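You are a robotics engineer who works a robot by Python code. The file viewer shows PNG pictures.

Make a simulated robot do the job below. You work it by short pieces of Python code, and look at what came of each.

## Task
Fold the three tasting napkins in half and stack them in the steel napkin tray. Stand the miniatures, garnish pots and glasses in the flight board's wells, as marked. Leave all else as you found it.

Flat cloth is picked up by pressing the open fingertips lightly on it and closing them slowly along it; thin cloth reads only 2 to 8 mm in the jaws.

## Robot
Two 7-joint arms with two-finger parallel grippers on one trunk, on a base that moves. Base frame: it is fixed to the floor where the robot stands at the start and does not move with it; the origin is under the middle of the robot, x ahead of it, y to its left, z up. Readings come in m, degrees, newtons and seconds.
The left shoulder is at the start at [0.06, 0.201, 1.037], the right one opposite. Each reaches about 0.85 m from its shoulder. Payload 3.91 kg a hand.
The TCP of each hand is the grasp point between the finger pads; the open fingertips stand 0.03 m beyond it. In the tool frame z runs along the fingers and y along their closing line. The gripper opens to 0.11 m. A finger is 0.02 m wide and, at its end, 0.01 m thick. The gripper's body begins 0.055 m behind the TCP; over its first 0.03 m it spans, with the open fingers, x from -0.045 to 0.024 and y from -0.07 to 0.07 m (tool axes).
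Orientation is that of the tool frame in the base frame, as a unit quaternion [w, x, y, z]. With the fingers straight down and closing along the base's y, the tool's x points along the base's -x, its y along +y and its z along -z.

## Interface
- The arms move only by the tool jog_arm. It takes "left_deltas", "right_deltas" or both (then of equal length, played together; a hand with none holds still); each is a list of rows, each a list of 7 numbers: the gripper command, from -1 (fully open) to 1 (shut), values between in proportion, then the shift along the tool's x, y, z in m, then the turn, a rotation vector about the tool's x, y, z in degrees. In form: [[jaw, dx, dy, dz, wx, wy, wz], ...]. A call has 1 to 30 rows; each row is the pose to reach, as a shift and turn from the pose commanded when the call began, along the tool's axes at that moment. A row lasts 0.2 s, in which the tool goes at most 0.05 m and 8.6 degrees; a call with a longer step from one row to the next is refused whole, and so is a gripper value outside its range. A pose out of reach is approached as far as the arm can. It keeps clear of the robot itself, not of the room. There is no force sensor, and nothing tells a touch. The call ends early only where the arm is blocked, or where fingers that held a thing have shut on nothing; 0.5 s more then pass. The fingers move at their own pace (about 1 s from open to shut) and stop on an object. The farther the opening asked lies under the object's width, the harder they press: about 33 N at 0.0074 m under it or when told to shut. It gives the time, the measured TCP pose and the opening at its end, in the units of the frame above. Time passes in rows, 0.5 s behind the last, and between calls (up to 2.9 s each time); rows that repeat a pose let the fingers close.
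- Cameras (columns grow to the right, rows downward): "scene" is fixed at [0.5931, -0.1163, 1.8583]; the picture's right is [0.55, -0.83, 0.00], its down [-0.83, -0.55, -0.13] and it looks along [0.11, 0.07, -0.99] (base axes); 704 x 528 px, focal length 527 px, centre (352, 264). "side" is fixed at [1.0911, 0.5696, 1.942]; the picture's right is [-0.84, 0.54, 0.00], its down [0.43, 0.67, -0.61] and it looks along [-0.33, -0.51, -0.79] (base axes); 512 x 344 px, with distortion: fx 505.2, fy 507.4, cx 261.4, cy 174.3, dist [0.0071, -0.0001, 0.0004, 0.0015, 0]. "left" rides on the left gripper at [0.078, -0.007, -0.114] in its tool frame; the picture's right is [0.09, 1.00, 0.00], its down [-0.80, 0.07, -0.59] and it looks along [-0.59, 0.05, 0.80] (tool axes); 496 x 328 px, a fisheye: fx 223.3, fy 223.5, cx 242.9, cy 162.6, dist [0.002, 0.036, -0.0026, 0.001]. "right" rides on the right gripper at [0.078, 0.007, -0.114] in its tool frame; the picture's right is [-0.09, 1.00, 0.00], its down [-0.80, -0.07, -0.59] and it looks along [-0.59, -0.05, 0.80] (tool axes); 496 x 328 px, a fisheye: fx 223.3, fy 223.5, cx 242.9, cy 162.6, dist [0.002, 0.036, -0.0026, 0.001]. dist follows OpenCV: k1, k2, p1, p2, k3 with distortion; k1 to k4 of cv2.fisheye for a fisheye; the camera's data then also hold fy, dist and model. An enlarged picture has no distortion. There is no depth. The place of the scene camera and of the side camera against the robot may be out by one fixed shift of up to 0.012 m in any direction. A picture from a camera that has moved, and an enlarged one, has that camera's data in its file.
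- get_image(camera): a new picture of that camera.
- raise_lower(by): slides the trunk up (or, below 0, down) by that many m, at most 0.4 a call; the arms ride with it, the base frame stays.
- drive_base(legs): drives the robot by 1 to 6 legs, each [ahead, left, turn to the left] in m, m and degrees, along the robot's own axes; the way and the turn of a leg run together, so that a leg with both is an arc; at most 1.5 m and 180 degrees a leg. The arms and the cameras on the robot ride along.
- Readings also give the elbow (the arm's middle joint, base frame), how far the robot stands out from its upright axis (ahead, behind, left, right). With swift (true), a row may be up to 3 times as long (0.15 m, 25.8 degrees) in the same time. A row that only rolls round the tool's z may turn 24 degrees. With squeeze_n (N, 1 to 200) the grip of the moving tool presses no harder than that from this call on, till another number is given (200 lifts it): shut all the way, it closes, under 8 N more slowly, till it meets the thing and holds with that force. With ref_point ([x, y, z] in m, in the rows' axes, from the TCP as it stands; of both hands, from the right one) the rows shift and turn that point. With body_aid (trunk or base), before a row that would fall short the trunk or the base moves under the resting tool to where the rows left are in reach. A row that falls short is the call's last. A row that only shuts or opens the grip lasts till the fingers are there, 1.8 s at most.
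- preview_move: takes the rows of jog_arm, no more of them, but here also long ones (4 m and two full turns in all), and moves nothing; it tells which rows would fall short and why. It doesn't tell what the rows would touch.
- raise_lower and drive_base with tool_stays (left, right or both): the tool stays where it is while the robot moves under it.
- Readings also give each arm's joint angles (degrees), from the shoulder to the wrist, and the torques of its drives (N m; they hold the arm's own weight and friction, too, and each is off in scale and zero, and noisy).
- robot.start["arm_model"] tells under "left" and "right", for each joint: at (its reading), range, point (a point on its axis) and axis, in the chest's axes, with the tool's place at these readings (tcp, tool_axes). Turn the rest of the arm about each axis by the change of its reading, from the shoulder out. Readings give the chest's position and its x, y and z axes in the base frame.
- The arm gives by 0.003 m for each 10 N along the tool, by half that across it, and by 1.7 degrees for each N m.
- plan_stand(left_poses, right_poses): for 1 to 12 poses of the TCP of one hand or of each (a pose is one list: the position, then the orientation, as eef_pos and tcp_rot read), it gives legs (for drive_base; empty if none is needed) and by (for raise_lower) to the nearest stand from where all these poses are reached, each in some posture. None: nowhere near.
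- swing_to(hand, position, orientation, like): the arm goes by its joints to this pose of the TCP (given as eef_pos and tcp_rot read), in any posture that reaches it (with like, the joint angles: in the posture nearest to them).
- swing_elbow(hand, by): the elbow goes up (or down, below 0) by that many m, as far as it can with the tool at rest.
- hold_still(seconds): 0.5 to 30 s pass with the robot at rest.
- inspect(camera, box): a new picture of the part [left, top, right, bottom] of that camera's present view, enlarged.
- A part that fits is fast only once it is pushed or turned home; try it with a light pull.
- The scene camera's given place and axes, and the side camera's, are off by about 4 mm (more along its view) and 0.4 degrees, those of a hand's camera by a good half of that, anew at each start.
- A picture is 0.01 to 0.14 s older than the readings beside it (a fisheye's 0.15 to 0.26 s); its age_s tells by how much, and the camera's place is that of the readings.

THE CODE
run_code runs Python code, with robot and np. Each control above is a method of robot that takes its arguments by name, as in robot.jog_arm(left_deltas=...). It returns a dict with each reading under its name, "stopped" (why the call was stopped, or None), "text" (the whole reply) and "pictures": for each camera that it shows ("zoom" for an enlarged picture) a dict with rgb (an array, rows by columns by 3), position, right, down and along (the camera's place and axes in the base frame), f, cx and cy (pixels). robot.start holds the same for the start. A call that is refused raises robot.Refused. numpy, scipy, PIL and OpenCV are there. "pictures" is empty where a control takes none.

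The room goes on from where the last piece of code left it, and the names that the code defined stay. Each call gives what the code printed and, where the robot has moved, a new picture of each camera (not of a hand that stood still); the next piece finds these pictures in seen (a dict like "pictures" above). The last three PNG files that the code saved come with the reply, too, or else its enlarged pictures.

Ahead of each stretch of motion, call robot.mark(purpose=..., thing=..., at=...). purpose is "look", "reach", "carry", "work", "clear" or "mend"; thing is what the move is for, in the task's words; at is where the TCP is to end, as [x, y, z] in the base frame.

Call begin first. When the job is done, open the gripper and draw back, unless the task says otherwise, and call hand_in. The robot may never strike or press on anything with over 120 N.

Request:
begin()

```text
The code runs in /workdir/runs/start0.
clock: 0.0
left_eef_pos: [0.4439, 0.0363, 1.0316]
left_tcp_rot: [-0.002, -0.002, 1.0, 0.0]
left_opening: 0.11
left_joint angles: [-34.2, 31.0, -5.6, 89.5, -15.3, 70.4, 35.8]
left_joint torques: [-3.82, -12.52, 1.18, -5.72, 0.0, 0.02, -0.05]
left_elbow: [0.204, 0.209, 1.343]
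right_eef_pos: [0.427, -0.4253, 1.0265]
right_tcp_rot: [0.0, -0.001, 1.0, 0.0]
right_opening: 0.11
right_joint angles: [0.4, 16.2, -26.7, 87.4, -11.5, 69.5, -22.4]
right_joint torques: [-3.83, -9.59, -0.42, -6.49, -0.16, -0.04, -0.08]
right_elbow: [0.154, -0.313, 1.342]
trunk travel left (down, up): [-0.481, 0.109]
robot x, y, heading: [0.0014, -0.0025, -0.0]
stands out: [0.5, 0.29, 0.3, 0.5]
chest position: [0.0018, -0.0008, 1.0367]
chest axes: [[1.0, 0.0, -0.0017], [0.0, 1.0, 0.0008], [0.0017, -0.0008, 1.0]]
at 0 s; pictures: scene, right, left, side
```

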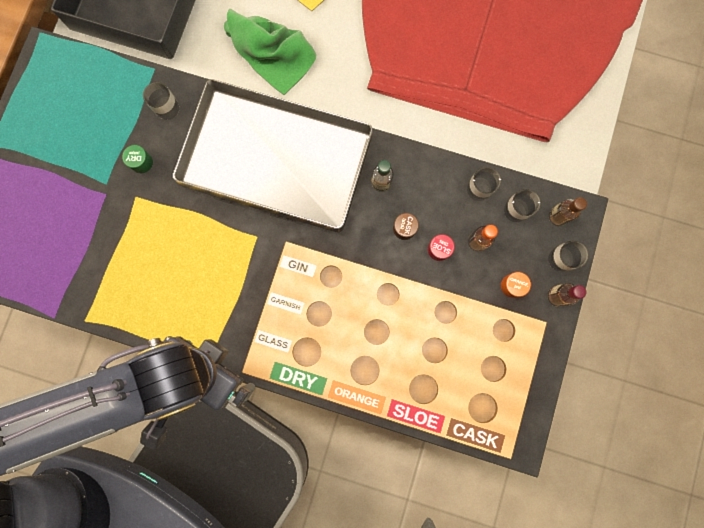

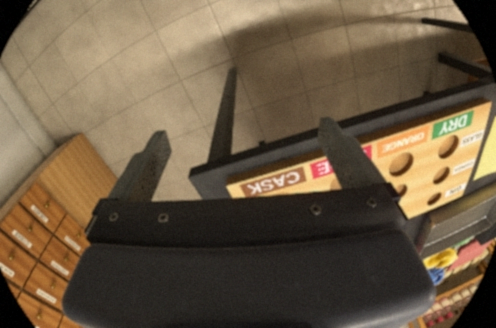

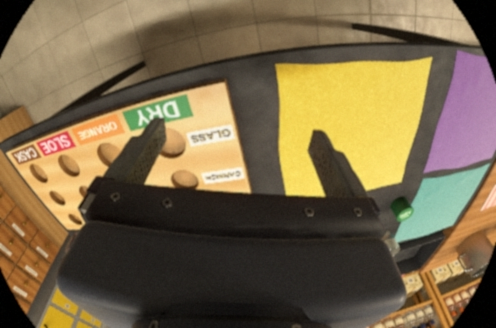

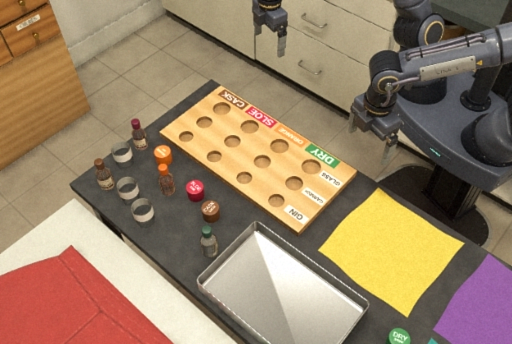

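```python
import json
print({k:(v if k not in('pictures','text') else None) for k,v in robot.start.items()})
for c,p in robot.start['pictures'].items():
    print(c,{k:(v if k!='rgb' else v.shape) for k,v in p.items()})
a=robot.inspect(camera='scene',box=[350,140,620,340])
b=robot.inspect(camera='side',box=[70,100,250,270])
c=robot.inspect(camera='scene',box=[0,20,280,230])
print(a['text'])
```

```text
{'stopped': None, 'text': None, 'clock': 0.0, 'left_eef_pos': [0.4439, 0.0363, 1.0316], 'left_tcp_rot': [-0.002, -0.002, 1.0, 0.0], 'left_opening': 0.11, 'left_joint angles': [-34.2, 31.0, -5.6, 89.5, -15.3, 70.4, 35.8], 'left_joint torques': [-3.82, -12.52, 1.18, -5.72, 0.0, 0.02, -0.05], 'left_elbow': [0.204, 0.209, 1.343], 'right_eef_pos': [0.427, -0.4253, 1.0265], 'right_tcp_rot': [0.0, -0.001, 1.0, 0.0], 'right_opening': 0.11, 'right_joint angles': [0.4, 16.2, -26.7, 87.4, -11.5, 69.5, -22.4], 'right_joint torques': [-3.83, -9.59, -0.42, -6.49, -0.16, -0.04, -0.08], 'right_elbow': [0.154, -0.313, 1.342], 'trunk travel left (down, up)': [-0.481, 0.109], 'robot x, y, heading': [0.0014, -0.0025, -0.0], 'stands out': [0.5, 0.29, 0.3, 0.5], 'chest position': [0.0018, -0.0008, 1.0367], 'chest axes': [[1.0, 0.0, -0.0017], [0.0, 1.0, 0.0008], [0.0017, -0.0008, 1.0]], 'pictures': None, 'arm_model': {'left': {'at': [-34.21, 30.99, -5.64, 89.5, -15.35, 70.37, 35.84], 'range': [[-129.0, 129.0], [-84.0, 118.0], [-147.0, 147.0], [2.0, 152.0], [-164.0, 164.0], [-115.0, 115.0], [-172.0, 172.0]], 'point': [[0.0584, 0.1469, -0.151], [0.0582, 0.2023, 0.0002], [0.1012, 0.2046, 0.092], [0.2016, 0.21, 0.3061], [0.278, 0.1551, 0.2727], [0.4403, 0.0384, 0.2016], [0.4403, 0.0383, 0.1316]], 'axis': [[-0.0016, 0.3437, 0.9391], [0.5627, 0.7767, -0.2832], [-0.4243, -0.0228, -0.9053], [0.4902, 0.8348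, -0.2507], [-0.7651, 0.5499, 0.335], [0.5832, 0.8123, -0.0014], [-0.0001, 0.0017, 1.0]], 'slides': [False, False, False, False, False, False, False], 'tcp': [0.4403, 0.038, -0.0034], 'tool_axes': [[-1.0, -0.0029, 0.0], [-0.0029, 1.0, -0.0017], [0.0001, -0.0017, -1.0]]}, 'right': {'at': [0.38, 16.19, -26.65, 87.41, -11.55, 69.46, -22.39], 'range': [[-129.0, 129.0], [-84.0, 118.0], [-147.0, 147.0], [2.0, 152.0], [-164.0, 164.0], [-115.0, 115.0], [-172.0, 172.0]], 'point': [[0.0584, -0.1455, -0.1507], [0.0582, -0.2006, 0.0005], [0.0863, -0.2341, 0.092], [0.1519, -0.3122, 0.3054], [0.2385, -0.3478, 0.2708], [0.4226, -0.4233, 0.1972], [0.4229, -0.4234, 0.1272]], 'axis': [[0.0016, 0.3421, -0.9397], [0.006, 0.9396, 0.3421], [0.2773, -0.3303, 0.9022], [0.4363, 0.8799, 0.188], [0.8677, -0.3561, -0.3469], [0.3798, 0.9251, 0.0003], [0.004, -0.0014, -1.0]], 'slides': [False, False, False, False, False, False, False], 'tcp': [0.4235, -0.4236, -0.0078], 'tool_axes': [[-1.0, -0.0011, -0.004], [-0.0011, 1.0, -0.0014], [0.004, -0.0014, -1.0]]}}}
scene {'position': array([ 0.5931, -0.1163,  1.8583]), 'right': array([ 0.5538, -0.8327,  0.    ]), 'down': array([-0.8256, -0.5491, -0.1299]), 'along': array([ 0.1082,  0.072 , -0.9915]), 'f': 527.3, 'cx': 352.0, 'cy': 264.0, 'age_s': 0.102, 'rgb': (528, 704, 3)}
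right {'position': array([ 0.3493, -0.4187,  1.1419]), 'right': array([0.0878, 0.9961, 0.0019]), 'down': array([ 0.8002, -0.0716,  0.5955]), 'along': array([ 0.5934, -0.0507, -0.8033]), 'f': 223.3, 'cx': 242.9, 'cy': 162.6, 'fy': 223.5, 'dist': array([ 0.002 ,  0.036 , -0.0026,  0.001 ]), 'model': 'fisheye', 'age_s': 0.21, 'rgb': (328, 496, 3)}
left {'position': array([0.3663, 0.0294, 1.1447]), 'right': array([-0.0897,  0.996 ,  0.0018]), 'down': array([0.8024, 0.0712, 0.5925]), 'along': array([ 0.5901,  0.0546, -0.8056]), 'f': 223.3, 'cx': 242.9, 'cy': 162.6, 'fy': 223.5, 'dist': array([ 0.002 ,  0.036 , -0.0026,  0.001 ]), 'model': 'fisheye', 'age_s': 0.222, 'rgb': (328, 496, 3)}
side {'position': array([1.0911, 0.5696, 1.942 ]), 'right': array([-0.8385,  0.5449,  0.    ]), 'down': array([ 0.4329,  0.6662, -0.6073]), 'along': array([-0.3309, -0.5092, -0.7945]), 'f': 505.2, 'cx': 261.4, 'cy': 174.3, 'fy': 507.4, 'dist': array([ 0.0071, -0.0001,  0.0004,  0.0015,  0.    ]), 'model': 'radial', 'age_s': 0.063, 'rgb': (344, 512, 3)}
2.61 times; it has an f, cx and cy of its own
at 0 s; pictures: 002_zoom.png, 003_zoom.png, 004_zoom.png
```

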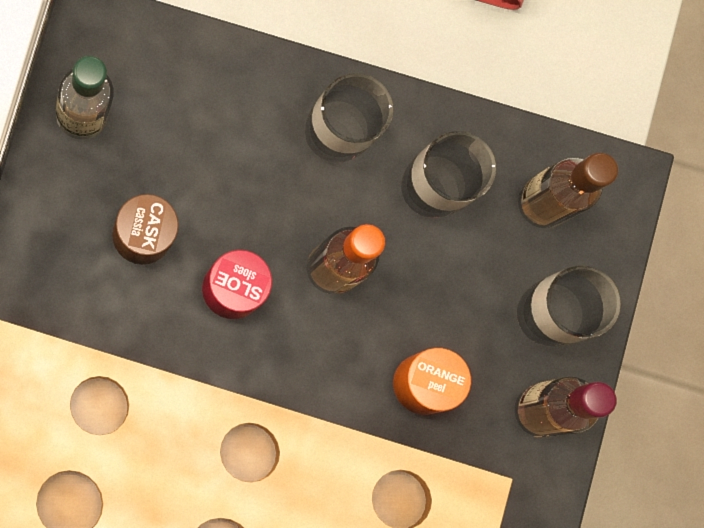

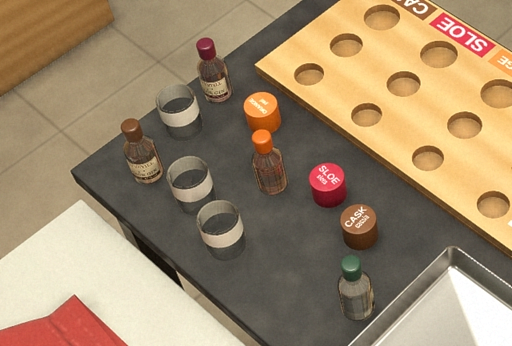

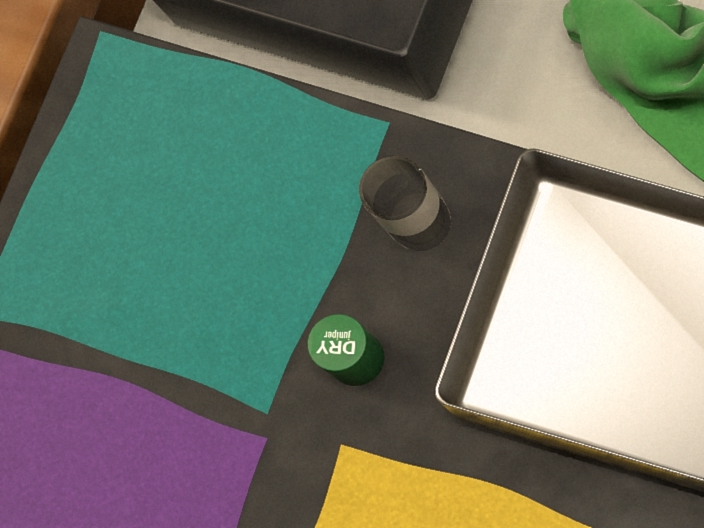

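```python
from PIL import Image
import cv2
def zoom(cam,box):
    return robot.inspect(camera=cam,box=box)['pictures']['zoom']
def montage(pics,name,cols=2,scale=1):
    ims=[p['rgb'] if isinstance(p,dict) else p for p in pics]
    h=max(i.shape[0] for i in ims);w=max(i.shape[1] for i in ims)
    rows=(len(ims)+cols-1)//cols
    M=np.zeros((h*rows,w*cols,3),np.uint8)
    for k,i in enumerate(ims):
        M[(k//cols)*h:(k//cols)*h+i.shape[0],(k%cols)*w:(k%cols)*w+i.shape[1]]=i
    if scale!=1: M=cv2.resize(M,None,fx=scale,fy=scale,interpolation=cv2.INTER_CUBIC)
    Image.fromarray(M).save(name)
zs=[zoom('side',b) for b in ([95,110,180,167],[75,150,160,207],[130,155,215,212],[170,215,255,272])]
montage(zs,'a.png',2,1.3)
zc=[zoom('scene',b) for b in ([500,175,617,263],[495,235,612,323],[420,190,537,278],[330,140,447,228])]
montage(zc,'b.png',2)
```

```text
at 0 s; pictures: a.png, b.png
```

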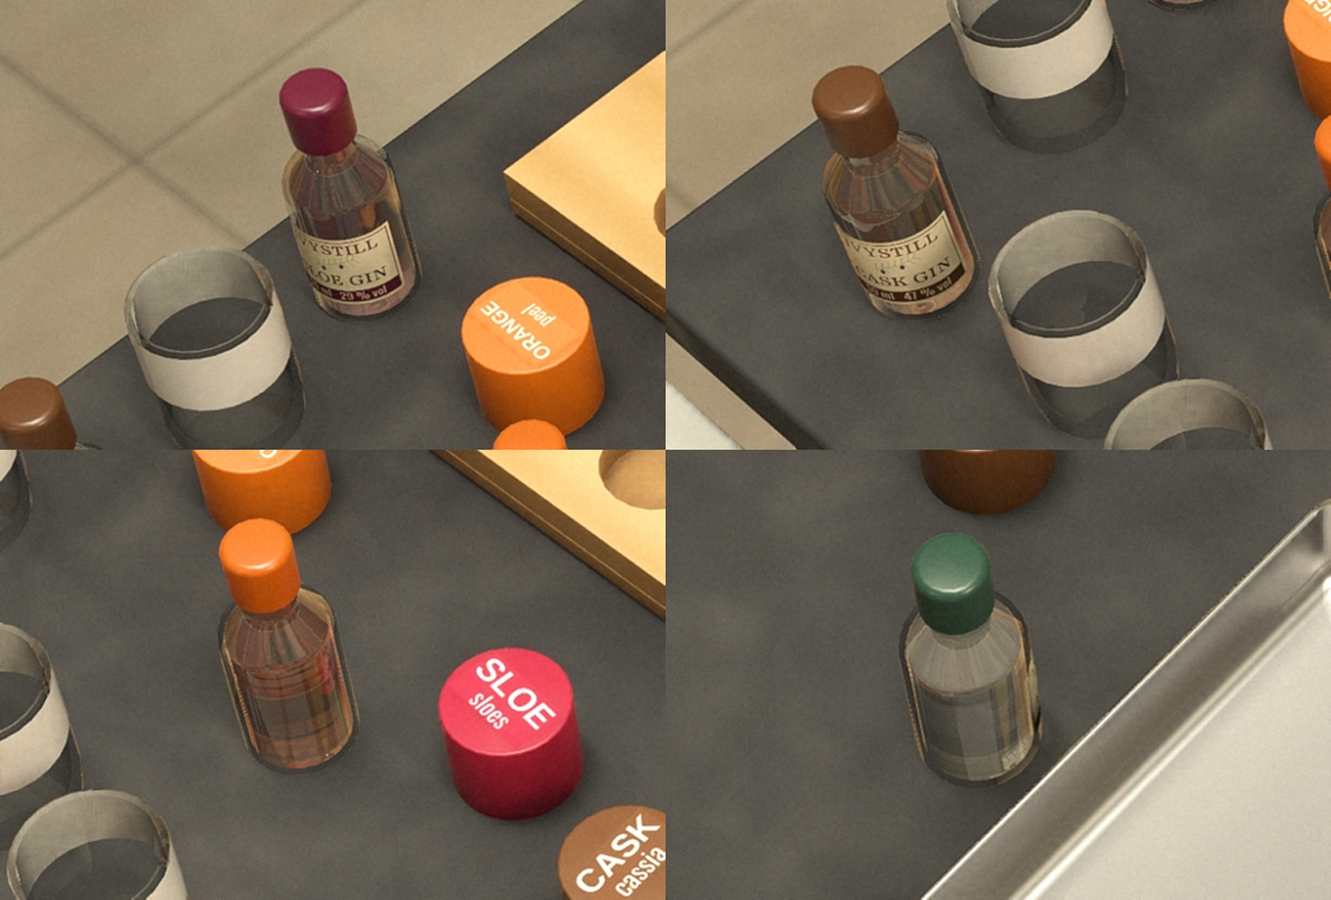

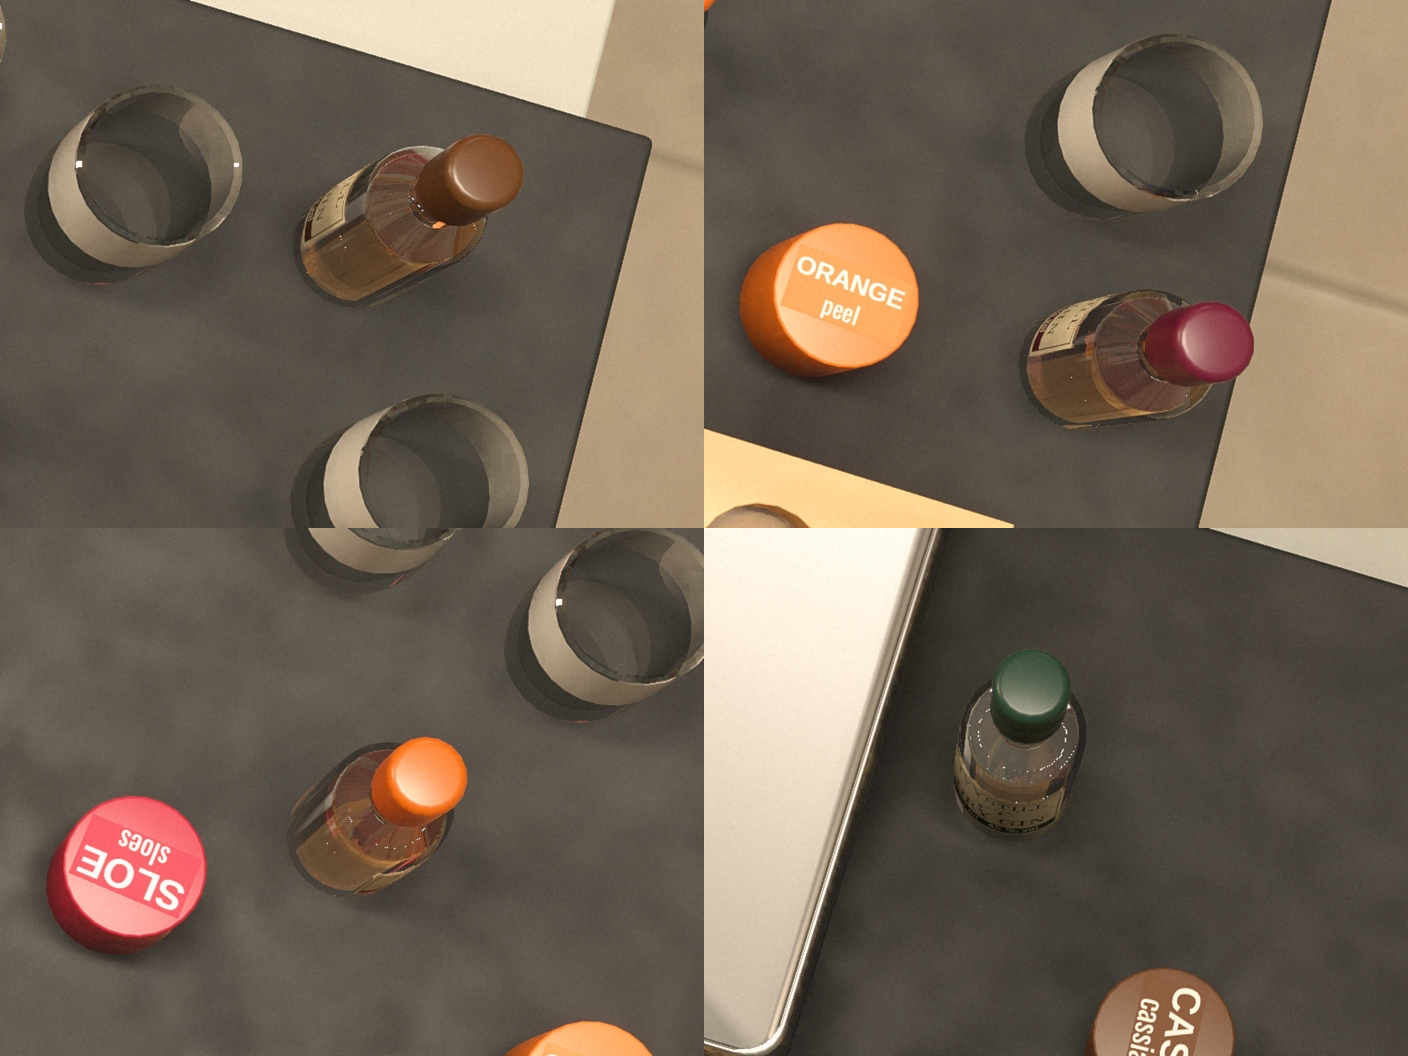

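```python
def ray(p,u,v):
    x=(u-p['cx'])/p['f']; y=(v-p['cy'])/p.get('fy',p['f'])
    m=p.get('model')
    if m=='fisheye':
        k=p['dist']; rd=np.hypot(x,y); th=rd
        for _ in range(30):
            f=th*(1+k[0]*th**2+k[1]*th**4+k[2]*th**6+k[3]*th**8)-rd
            d=1+3*k[0]*th**2+5*k[1]*th**4+7*k[2]*th**6+9*k[3]*th**8
            th-=f/d
        d=np.array([np.sin(th)*x/max(rd,1e-9),np.sin(th)*y/max(rd,1e-9),np.cos(th)])
    elif m=='radial':
        q=cv2.undistortPoints(np.array([[[x,y]]],float),np.eye(3),np.array(p['dist'],float))[0,0]
        d=np.array([q[0],q[1],1])
    else: d=np.array([x,y,1.])
    D=d[0]*np.array(p['right'])+d[1]*np.array(p['down'])+d[2]*np.array(p['along'])
    return np.array(p['position'],float),D/np.linalg.norm(D)
def proj(p,X):
    X=np.atleast_2d(X)-np.array(p['position'])
    c=np.stack([X@p['right'],X@p['down'],X@p['along']],1)
    m=p.get('model')
    if m=='fisheye':
        r=np.hypot(c[:,0],c[:,1]); th=np.arctan2(r,c[:,2]);k=p['dist']
        rd=th*(1+k[0]*th**2+k[1]*th**4+k[2]*th**6+k[3]*th**8)
        x=c[:,0]/np.maximum(r,1e-12)*rd;y=c[:,1]/np.maximum(r,1e-12)*rd
    elif m=='radial':
        q=cv2.projectPoints(c,np.zeros(3),np.zeros(3),np.eye(3),np.array(p['dist'],float))[0][:,0]
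        x,y=q[:,0],q[:,1]
    else: x=c[:,0]/c[:,2];y=c[:,1]/c[:,2]
    return np.stack([x*p['f']+p['cx'],y*p.get('fy',p['f'])+p['cy']],1)
def onz(p,u,v,z):
    o,d=ray(p,u,v); return o+d*(z-o[2])/d[2]
def tri(obs):
    A=np.zeros((3,3));b=np.zeros(3);R=[]
    for p,u,v in obs:
        o,d=ray(p,u,v);M=np.eye(3)-np.outer(d,d);A+=M;b+=M@o;R.append((o,M))
    X=np.linalg.solve(A,b)
    return X,[round(float(np.linalg.norm(M@(X-o))),4) for o,M in R]
np.set_printoptions(precision=4,suppress=True,linewidth=150)
S0=robot.start['pictures']
B1=zoom('scene',[230,225,560,472]);B2=zoom('side',[150,75,370,235])
Image.fromarray(cv2.resize(B1['rgb'],None,fx=2,fy=2,interpolation=cv2.INTER_CUBIC)).save('a.png')
Image.fromarray(cv2.resize(B2['rgb'],None,fx=2.5,fy=2.5,interpolation=cv2.INTER_CUBIC)).save('b.png')
print({k:(v if k!='rgb' else v.shape) for k,v in B1.items()})
print({k:(v if k!='rgb' else v.shape) for k,v in B2.items()})
s=S0['scene'];d=S0['side']
for n,a,b in [('boardFL',(286,241),(300,231)),('boardFR',(546,322),(160,131)),('boardNL',(243,372),(357,171)),('boardNR',(511,458),(220,86)),('tableFR',(607,198),(71,174)),('tableNR',(538,477),(211,80)),('yelFR',(257,236),(319,249)),('yelFL',(135,197),(408,315)),('yelNL',(86,320),(464,242))]:
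    print(n,*tri([(s,*a),(d,*b)]))
```

```text
{'position': array([ 0.5931, -0.1163,  1.8583]), 'right': array([ 0.5538, -0.8327,  0.    ]), 'down': array([-0.8256, -0.5491, -0.1299]), 'along': array([ 0.1082,  0.072 , -0.9915]), 'f': 1124.9, 'cx': 260.3, 'cy': 83.7, 'age_s': 0.102, 'rgb': (528, 704, 3)}
{'position': array([1.0911, 0.5696, 1.942 ]), 'right': array([-0.8385,  0.5449,  0.    ]), 'down': array([ 0.4329,  0.6662, -0.6073]), 'along': array([-0.3309, -0.5092, -0.7945]), 'f': 1095.9, 'cx': 259.2, 'cy': 214.5, 'age_s': 0.063, 'rgb': (346, 512, 3)}
boardFL [0.6658 0.0838 0.8792] [0.0021, 0.0021]
boardFR [ 0.8067 -0.4022  0.8764] [0.0028, 0.0028]
boardNL [0.4225 0.0118 0.868 ] [0.0001, 0.0001]
boardNR [ 0.5644 -0.4795  0.8646] [0.0018, 0.0018]
tableFR [ 1.0705 -0.3774  0.8892] [0.0012, 0.0012]
tableNR [ 0.5614 -0.5485  0.8359] [0.0031, 0.0031]
yelFR [0.6458 0.14   0.8554] [0.0007, 0.0007]
yelFL [0.5785 0.3812 0.856 ] [0.0007, 0.0007]
yelNL [0.3343 0.3174 0.8533] [0.0001, 0.0001]
at 0 s; pictures: a.png, b.png
```

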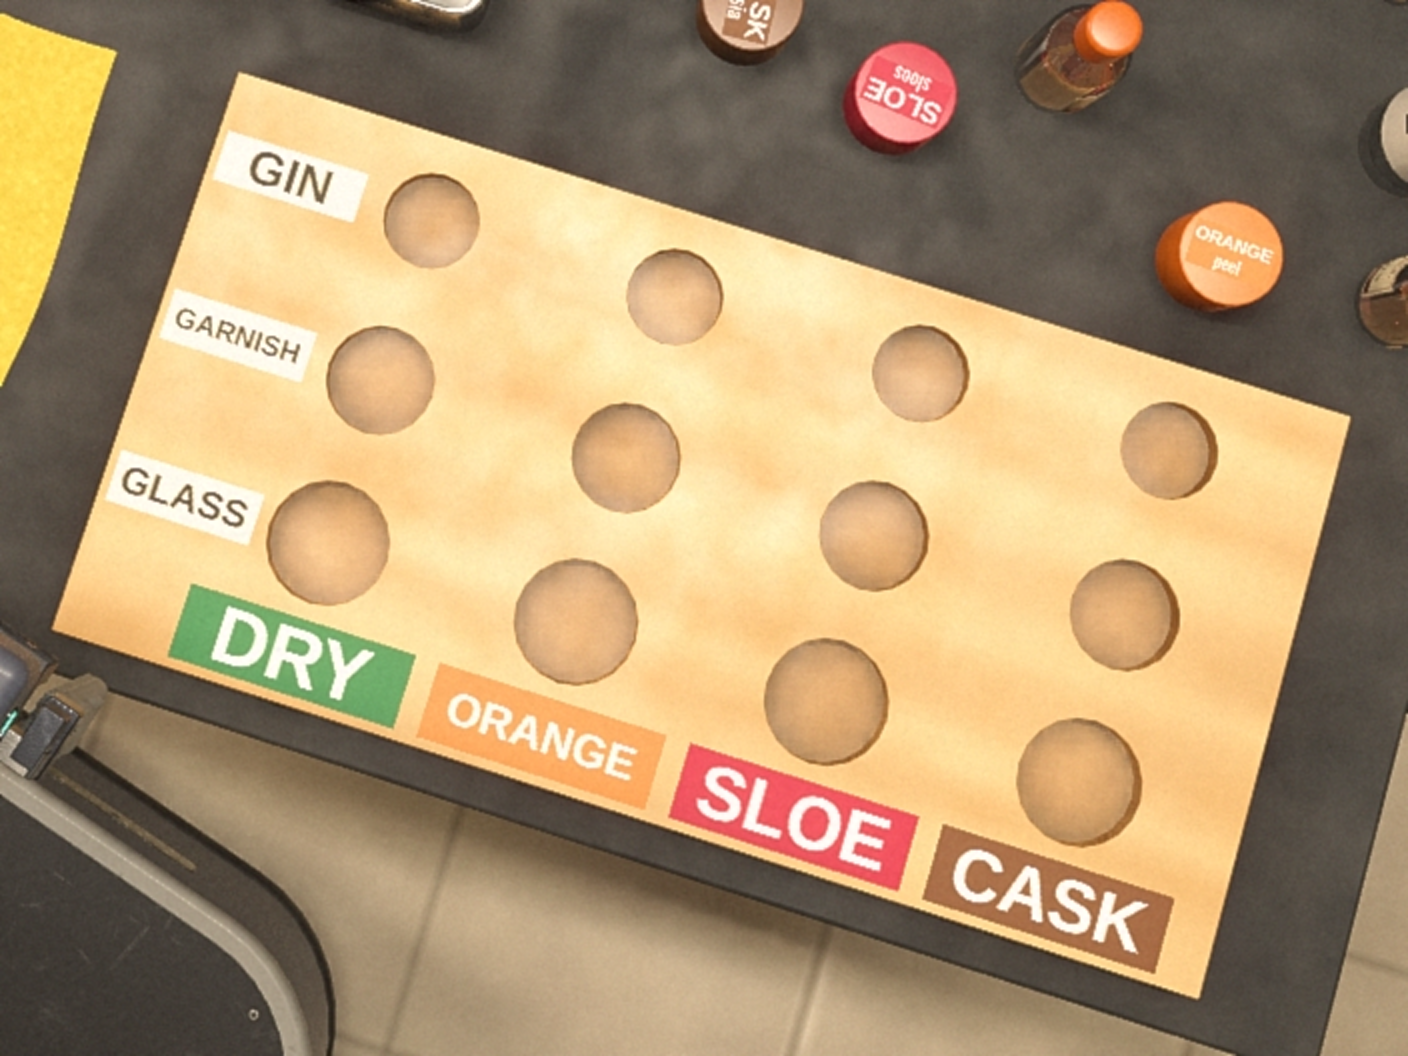

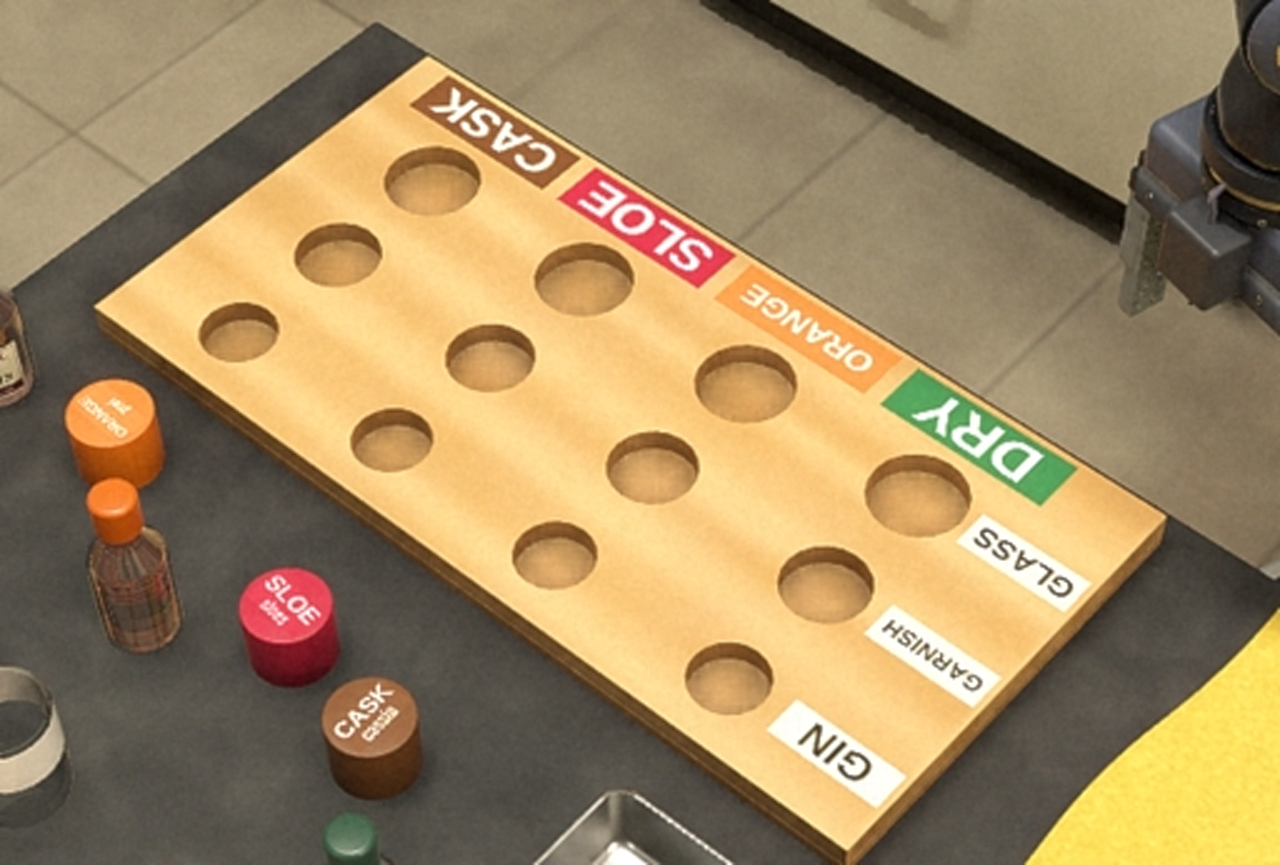

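```python
L1=zoom('left',[0,70,250,235]);R1=zoom('right',[215,90,496,276]);L2=zoom('left',[250,35,496,235])
for n,p in [('a',L1),('b',R1),('c',L2)]:
    print({k:(v if k!='rgb' else v.shape) for k,v in p.items()})
    Image.fromarray(cv2.resize(p['rgb'],None,fx=2.5,fy=2.5,interpolation=cv2.INTER_CUBIC)).save(n+'.png')
```

```text
{'position': array([0.3663, 0.0294, 1.1447]), 'right': array([-0.0897,  0.996 ,  0.0018]), 'down': array([0.8024, 0.0712, 0.5925]), 'along': array([ 0.5901,  0.0546, -0.8056]), 'f': 262.1, 'cx': 487.0, 'cy': 270.4, 'age_s': 0.222, 'rgb': (496, 496, 3)}
{'position': array([ 0.3493, -0.4187,  1.1419]), 'right': array([0.0878, 0.9961, 0.0019]), 'down': array([ 0.8002, -0.0716,  0.5955]), 'along': array([ 0.5934, -0.0507, -0.8033]), 'f': 183.1, 'cx': 103.2, 'cy': 103.2, 'age_s': 0.21, 'rgb': (496, 496, 3)}
{'position': array([0.3663, 0.0294, 1.1447]), 'right': array([-0.0897,  0.996 ,  0.0018]), 'down': array([0.8024, 0.0712, 0.5925]), 'along': array([ 0.5901,  0.0546, -0.8056]), 'f': 183.2, 'cx': 103.0, 'cy': 392.7, 'age_s': 0.222, 'rgb': (496, 496, 3)}
at 0 s; pictures: a.png, b.png, c.png
```

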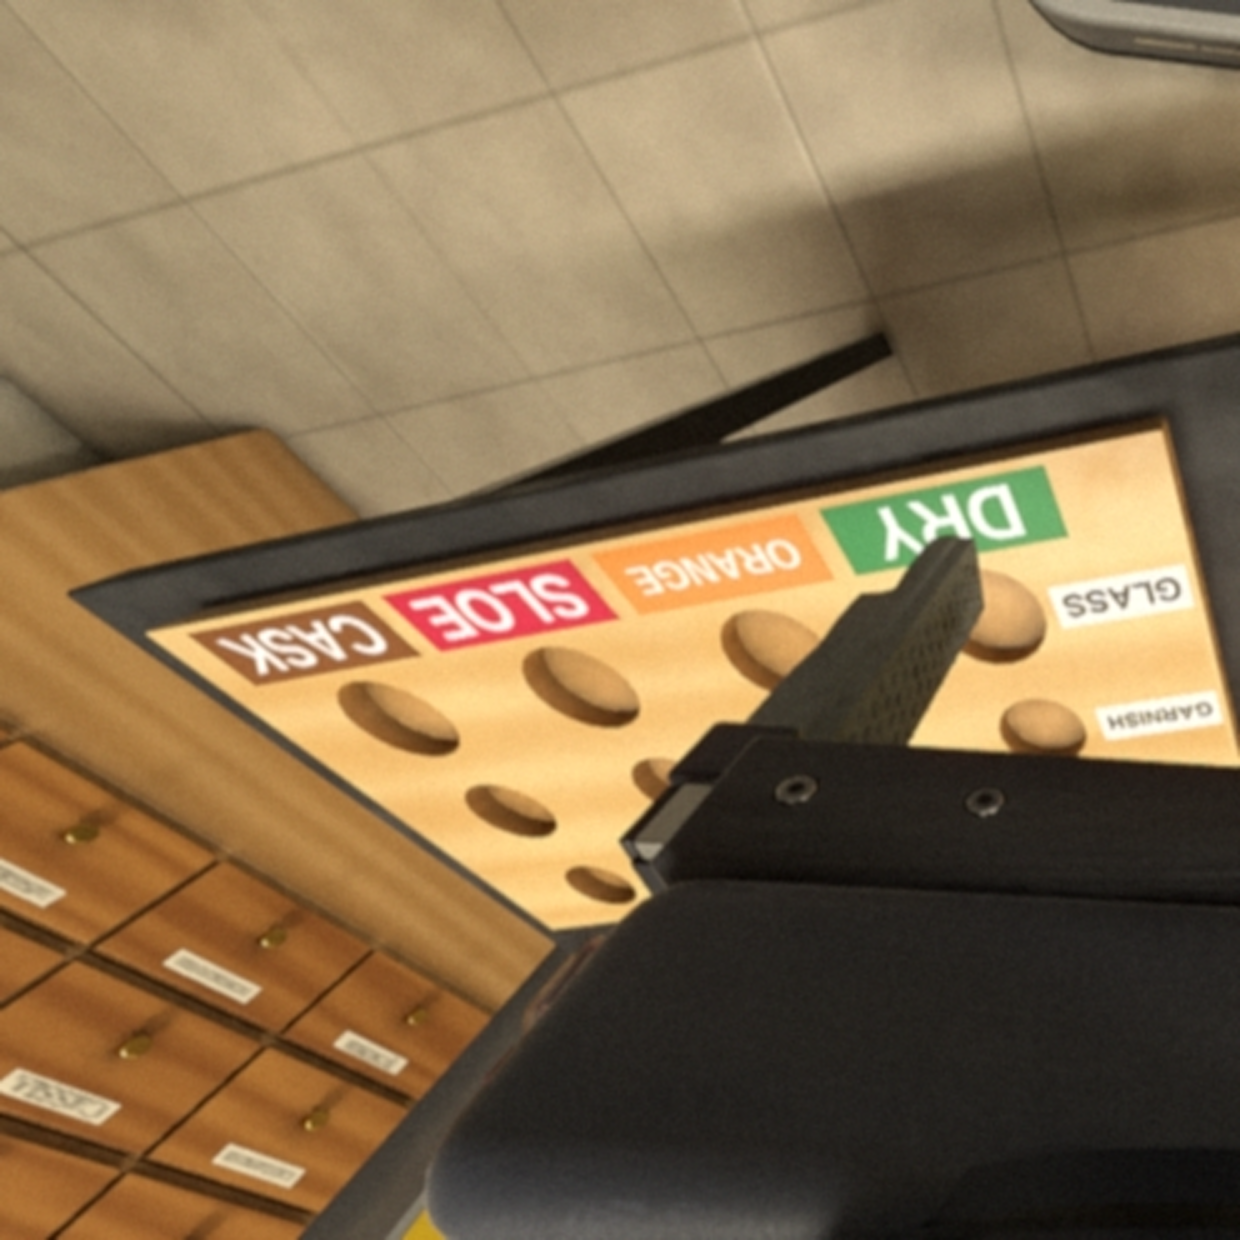

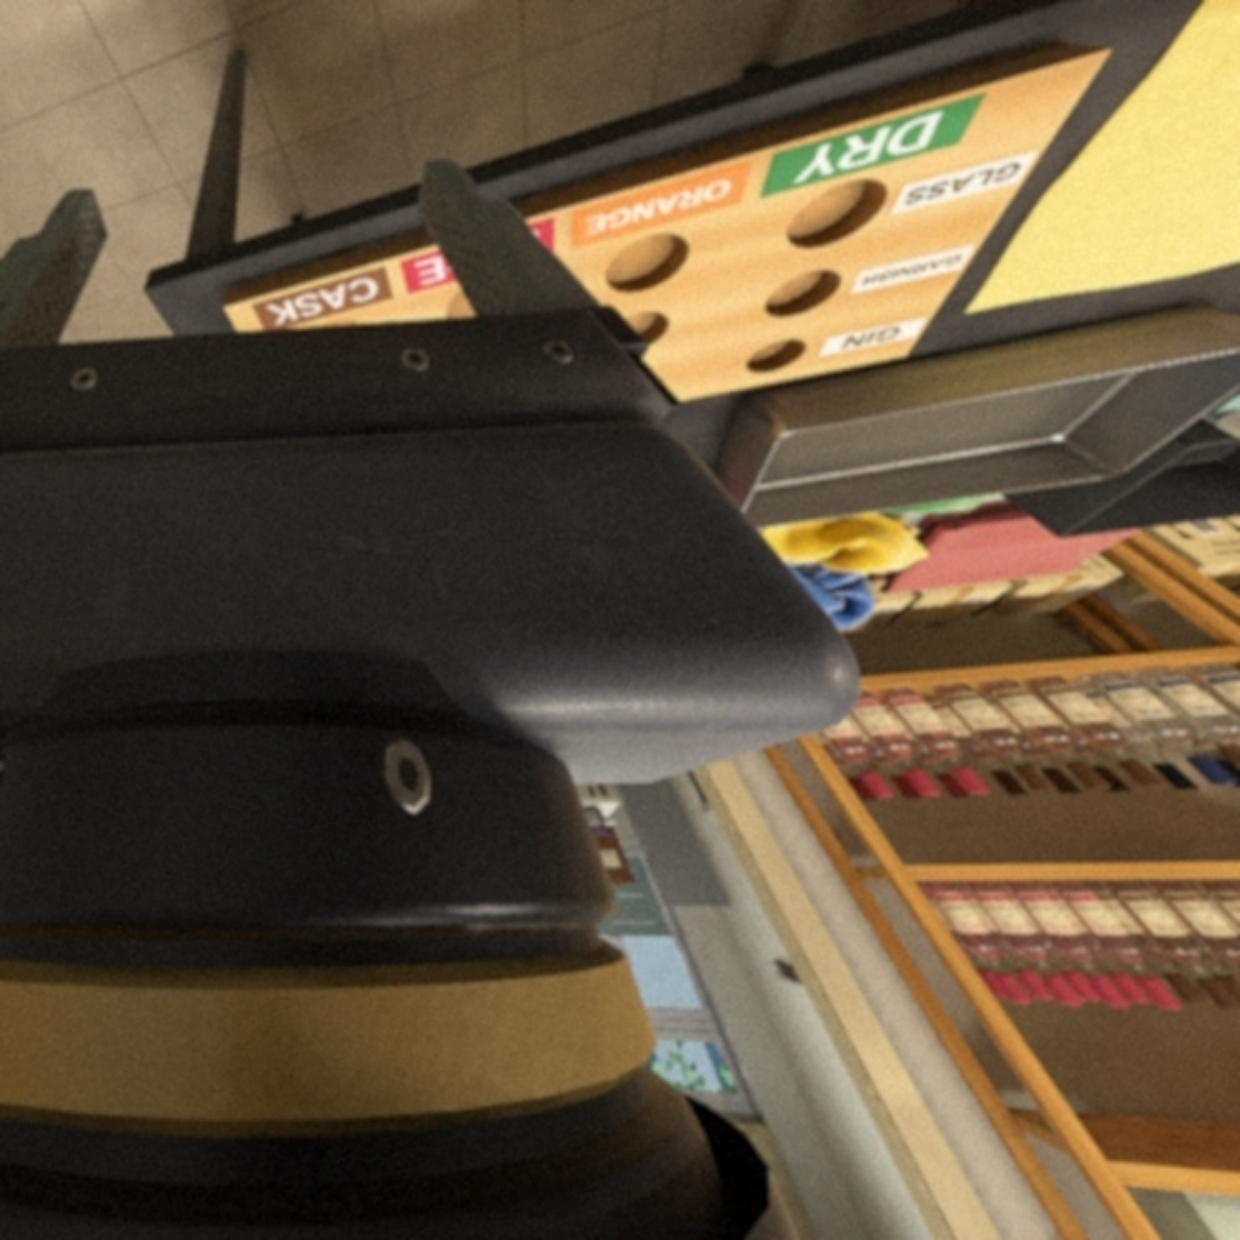

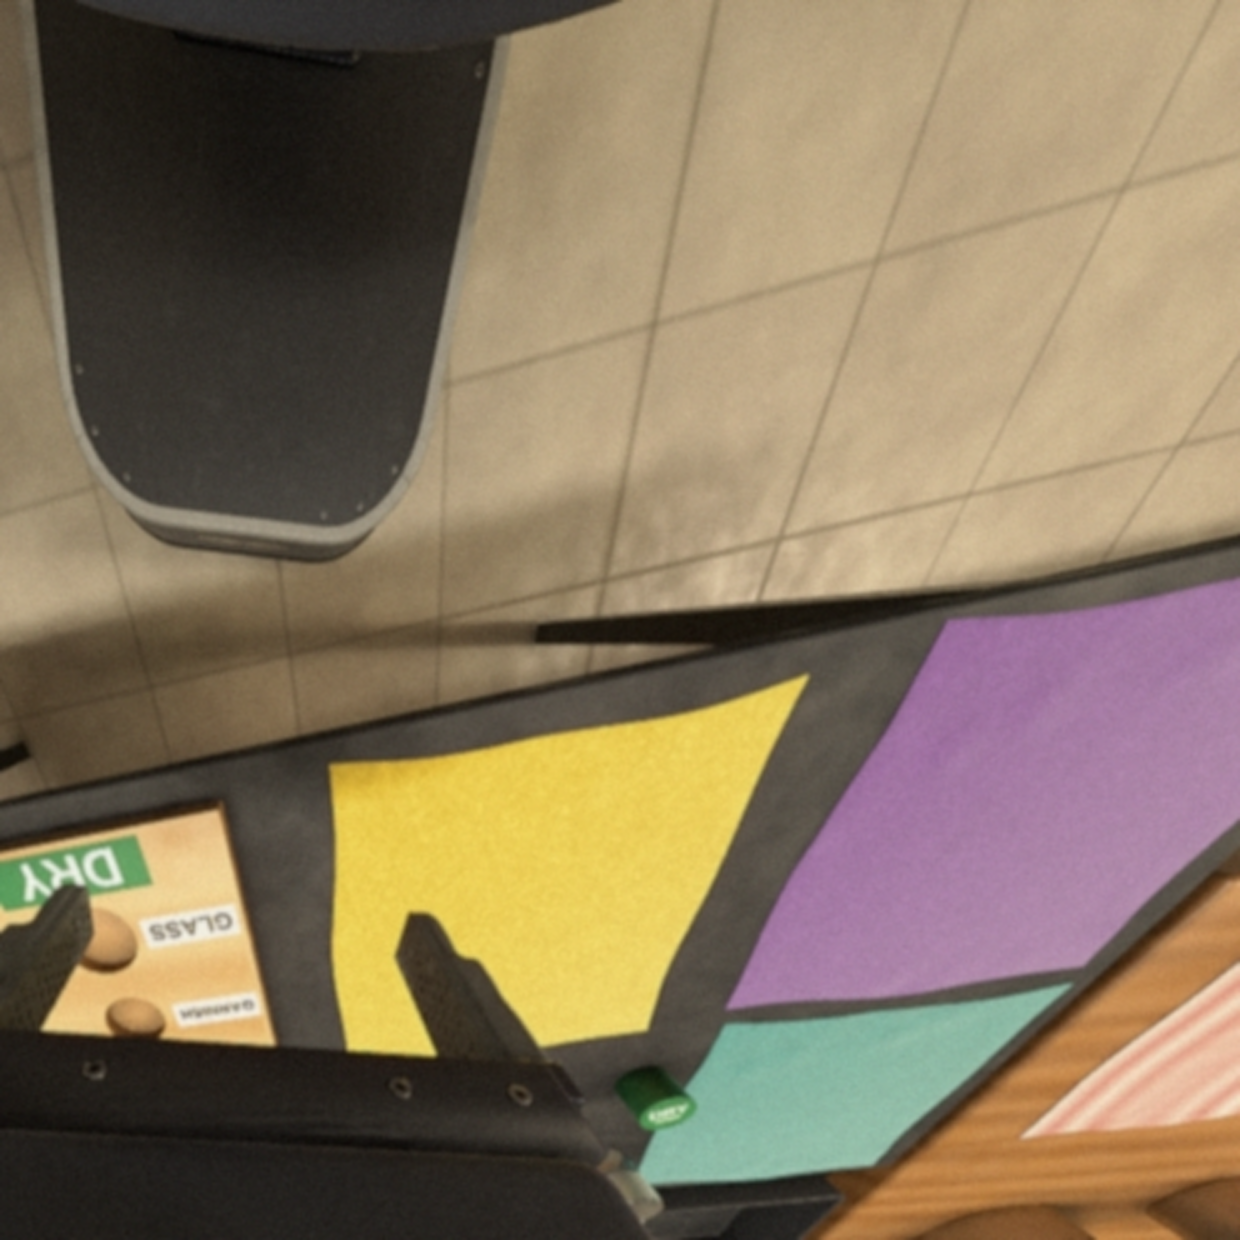

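```python
from scipy.spatial.transform import Rotation as Rot
from scipy.optimize import least_squares
SIZE={'scene':(704,528),'side':(512,344),'left':(496,328),'right':(496,328)}
def cur(cam):
    return robot.get_image(camera=cam)['pictures'][cam]
def look(cam,X,half,base=None):
    p=base or cur(cam)
    u,v=proj(p,X)[0];W,H=SIZE[cam]
    hw=half;hh=half*H/W if cam in('scene','side') else half
    u=min(max(u,hw),W-hw);v=min(max(v,hh),H-hh)
    z=zoom(cam,[int(round(u-hw)),int(round(v-hh)),int(round(u+hw)),int(round(v+hh))]);z['cam']=cam
    return z
def ortho(p,c,z,half,res,ang=0):
    n=int(round(2*half/res));g=(np.arange(n)+.5)*res-half
    A,Bv=np.meshgrid(g,g) # A: cols -> -y' ; Bv rows -> -x'
    ca,sa=np.cos(ang),np.sin(ang)
    x=-Bv;y=-A
    P=np.stack([c[0]+ca*x-sa*y,c[1]+sa*x+ca*y,np.full_like(x,z)],-1).reshape(-1,3)
    uv=(proj(p,P)-.5).reshape(n,n,2).astype(np.float32)
    return cv2.remap(p['rgb'],uv[...,0],uv[...,1],cv2.INTER_CUBIC)
ZB=0.872
feat={'DRY':(585/2,655/2),'ORANGE':(1080/4,735/2),'SLOE':(790/2,815/2),'CASK':(1048/2,900/2),'GLASS':(185/2,497/2),'GARN':(238/2,335/2),'GIN':(290/2,177/2)}
feat['DRY']=(292/2,655/2)
FP={k:onz(B1,*v,ZB) for k,v in feat.items()}
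FP['cFR']=onz(B1,1350/2,416/2,ZB);FP['cNR']=onz(B1,1199/2,997/2,ZB);FP['cFL']=onz(B1,239/2,72/2,ZB);FP['cNL']=onz(B1,52/2,629/2,ZB)
FZ={};tiles=[]
for cam in ['scene','side','left','right']:
    for k,X in FP.items():
        FZ[cam,k]=look(cam,X,{'scene':58,'side':43,'left':42,'right':42}[cam],S0[cam])
        tiles.append(ortho(FZ[cam,k],X,ZB,0.05,0.0008))
montage(tiles,'a.png',len(FP))
print(FP)
```

```text
{'DRY': array([ 0.4703, -0.0799,  0.872 ]), 'ORANGE': array([ 0.5013, -0.1873,  0.872 ]), 'SLOE': array([ 0.5326, -0.2944,  0.872 ]), 'CASK': array([ 0.5637, -0.4044,  0.872 ]), 'GLASS': array([ 0.5   , -0.0033,  0.872 ]), 'GARN': array([0.5706, 0.0174, 0.872 ]), 'GIN': array([0.6407, 0.0378, 0.872 ]), 'cFR': array([ 0.8099, -0.4062,  0.872 ]), 'cNR': array([ 0.5654, -0.4784,  0.872 ]), 'cFL': array([0.667 , 0.0833, 0.872 ]), 'cNL': array([0.4221, 0.0123, 0.872 ])}
at 0 s; pictures: a.png
```

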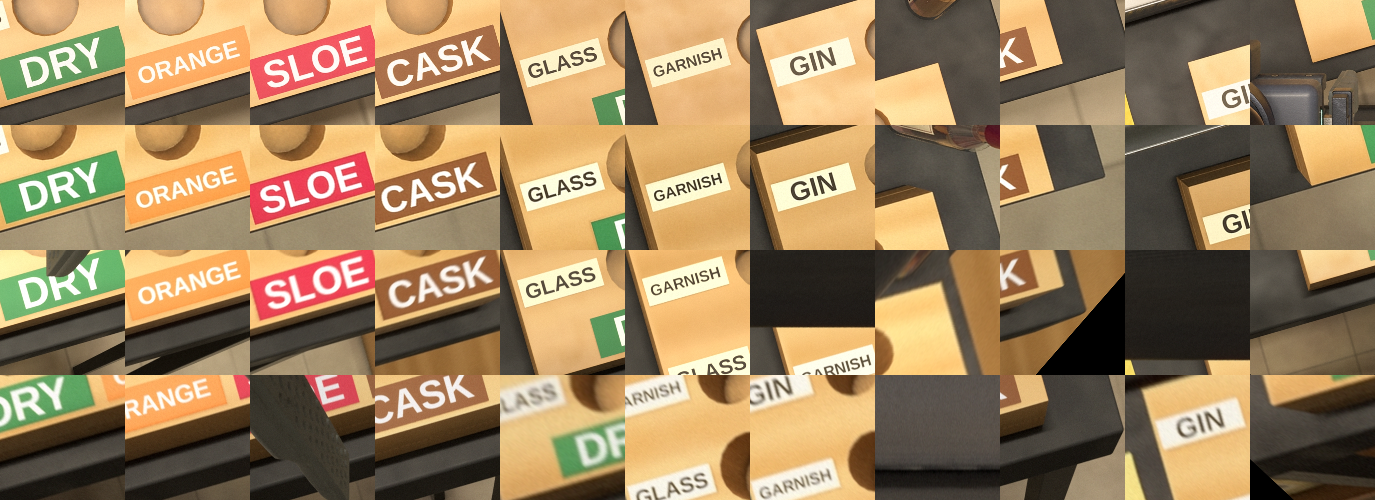

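```python
def gray(im): return cv2.cvtColor(im,cv2.COLOR_RGB2GRAY).astype(np.float32)
def match(pref,p,X,Xg,th,sh,res=0.0004,ch=None,blur=1.0,ang=np.radians(16.3),asp=None):
    # template from pref around X, search in p around Xg (both on horizontal planes)
    T=ortho(pref,X,X[2],th,res,ang);I=ortho(p,Xg,Xg[2],th+sh,res,ang)
    T=T.astype(np.float32);I=I.astype(np.float32)
    T=cv2.GaussianBlur(T,(0,0),blur);I=cv2.GaussianBlur(I,(0,0),1.0)
    if asp:
        k=int(T.shape[0]*(1-asp)/2);T=T[k:T.shape[0]-k];I=I[k:I.shape[0]-k]
    r=cv2.matchTemplate(I,T,cv2.TM_CCOEFF_NORMED)
    i,j=np.unravel_index(r.argmax(),r.shape);sc=r[i,j]
    di=dj=0
    if 0<i<r.shape[0]-1 and 0<j<r.shape[1]-1:
        di=.5*(r[i-1,j]-r[i+1,j])/(r[i-1,j]-2*r[i,j]+r[i+1,j]);dj=.5*(r[i,j-1]-r[i,j+1])/(r[i,j-1]-2*r[i,j]+r[i,j+1])
    x=-(i+di-(r.shape[0]-1)/2)*res;y=-(j+dj-(r.shape[1]-1)/2)*res
    ca,sa=np.cos(ang),np.sin(ang)
    return np.array([Xg[0]+ca*x-sa*y,Xg[1]+sa*x+ca*y,Xg[2]]),sc
OBS=[]
for k in ['DRY','ORANGE','SLOE','CASK','GLASS','GARN','GIN']:
    X=FP[k]
    OBS.append(('scene',k,FZ['scene',k],proj(FZ['scene',k],X)[0]))
    for cam in ['side','left','right']:
        Xg=X.copy()
        if cam!='side': Xg[2]=0.853
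        Y,sc=match(FZ['scene',k],FZ[cam,k],X,Xg,0.03,0.02,blur=2 if cam!='side' else 1,asp=0.45)
        print(k,cam,Y-X,round(sc,2))
        if sc>0.75: OBS.append((cam,k,FZ[cam,k],proj(FZ[cam,k],Y)[0]))
```

```text
DRY side [0.0006 0.0011 0.    ] 0.99
DRY left [ 0.0145  0.0162 -0.019 ] 0.28
DRY right [-0.0076  0.003  -0.019 ] 0.29
ORANGE side [0.0001 0.0021 0.    ] 0.98
ORANGE left [-0.0071 -0.0216 -0.019 ] 0.51
ORANGE right [-0.0069  0.001  -0.019 ] 0.47
SLOE side [-0.0006  0.0037  0.    ] 0.99
SLOE left [ 0.0138  0.0149 -0.019 ] 0.26
SLOE right [-0.0042 -0.0045 -0.019 ] 0.23
CASK side [-0.0012  0.0052  0.    ] 0.99
CASK left [ 0.0114  0.0136 -0.019 ] 0.3
CASK right [-0.0091  0.0092 -0.019 ] 0.4
GLASS side [0.0006 0.0002 0.    ] 0.98
GLASS left [ 0.019  -0.0106 -0.019 ] 0.23
GLASS right [-0.0096 -0.0012 -0.019 ] 0.27
GARN side [ 0.0003 -0.0002  0.    ] 0.96
GARN left [ 0.0032 -0.0017 -0.019 ] 0.19
GARN right [ 0.0029 -0.02   -0.019 ] 0.18
GIN side [-0.     -0.0004  0.    ] 0.98
GIN left [ 0.0163 -0.0088 -0.019 ] 0.16
GIN right [ 0.0087 -0.0183 -0.019 ] 0.34
at 0 s; pictures: none, as the robot has not moved
```

```python
OBS=[]
for k in ['DRY','ORANGE','SLOE','CASK','GLASS','GARN','GIN']:
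    X=FP[k]
    OBS.append(('scene',k,FZ['scene',k],proj(FZ['scene',k],X)[0]))
    for cam in ['side','left','right']:
        Xg=X.copy()
        if cam!='side': Xg[2]=0.893
        Y,sc=match(FZ['scene',k],FZ[cam,k],X,Xg,0.03,0.02,blur=2 if cam!='side' else 1,asp=0.45)
        print(k,cam,Y-X,round(sc,2))
        if sc>0.75: OBS.append((cam,k,FZ[cam,k],proj(FZ[cam,k],Y)[0]))
```

```text
DRY side [0.0006 0.0011 0.    ] 0.99
DRY left [0.0133 0.0091 0.021 ] 0.63
DRY right [0.016  0.0012 0.021 ] 0.94
ORANGE side [0.0001 0.0021 0.    ] 0.98
ORANGE left [0.011  0.0163 0.021 ] 0.79
ORANGE right [0.0146 0.0051 0.021 ] 0.93
SLOE side [-0.0006  0.0037  0.    ] 0.99
SLOE left [0.009  0.0235 0.021 ] 0.78
SLOE right [0.0127 0.0102 0.021 ] 0.23
CASK side [-0.0012  0.0052  0.    ] 0.99
CASK left [ 0.0166 -0.0046  0.021 ] 0.32
CASK right [0.0117 0.0127 0.021 ] 0.95
GLASS side [0.0006 0.0002 0.    ] 0.98
GLASS left [0.0118 0.0038 0.021 ] 0.75
GLASS right [ 0.0155 -0.0016  0.021 ] 0.86
GARN side [ 0.0003 -0.0002  0.    ] 0.96
GARN left [0.0073 0.0025 0.021 ] 0.72
GARN right [ 0.0132 -0.0023  0.021 ] 0.87
GIN side [-0.     -0.0004  0.    ] 0.98
GIN left [0.0149 0.0088 0.021 ] 0.18
GIN right [ 0.0112 -0.0028  0.021 ] 0.93
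at 0 s; pictures: none, as the robot has not moved
```

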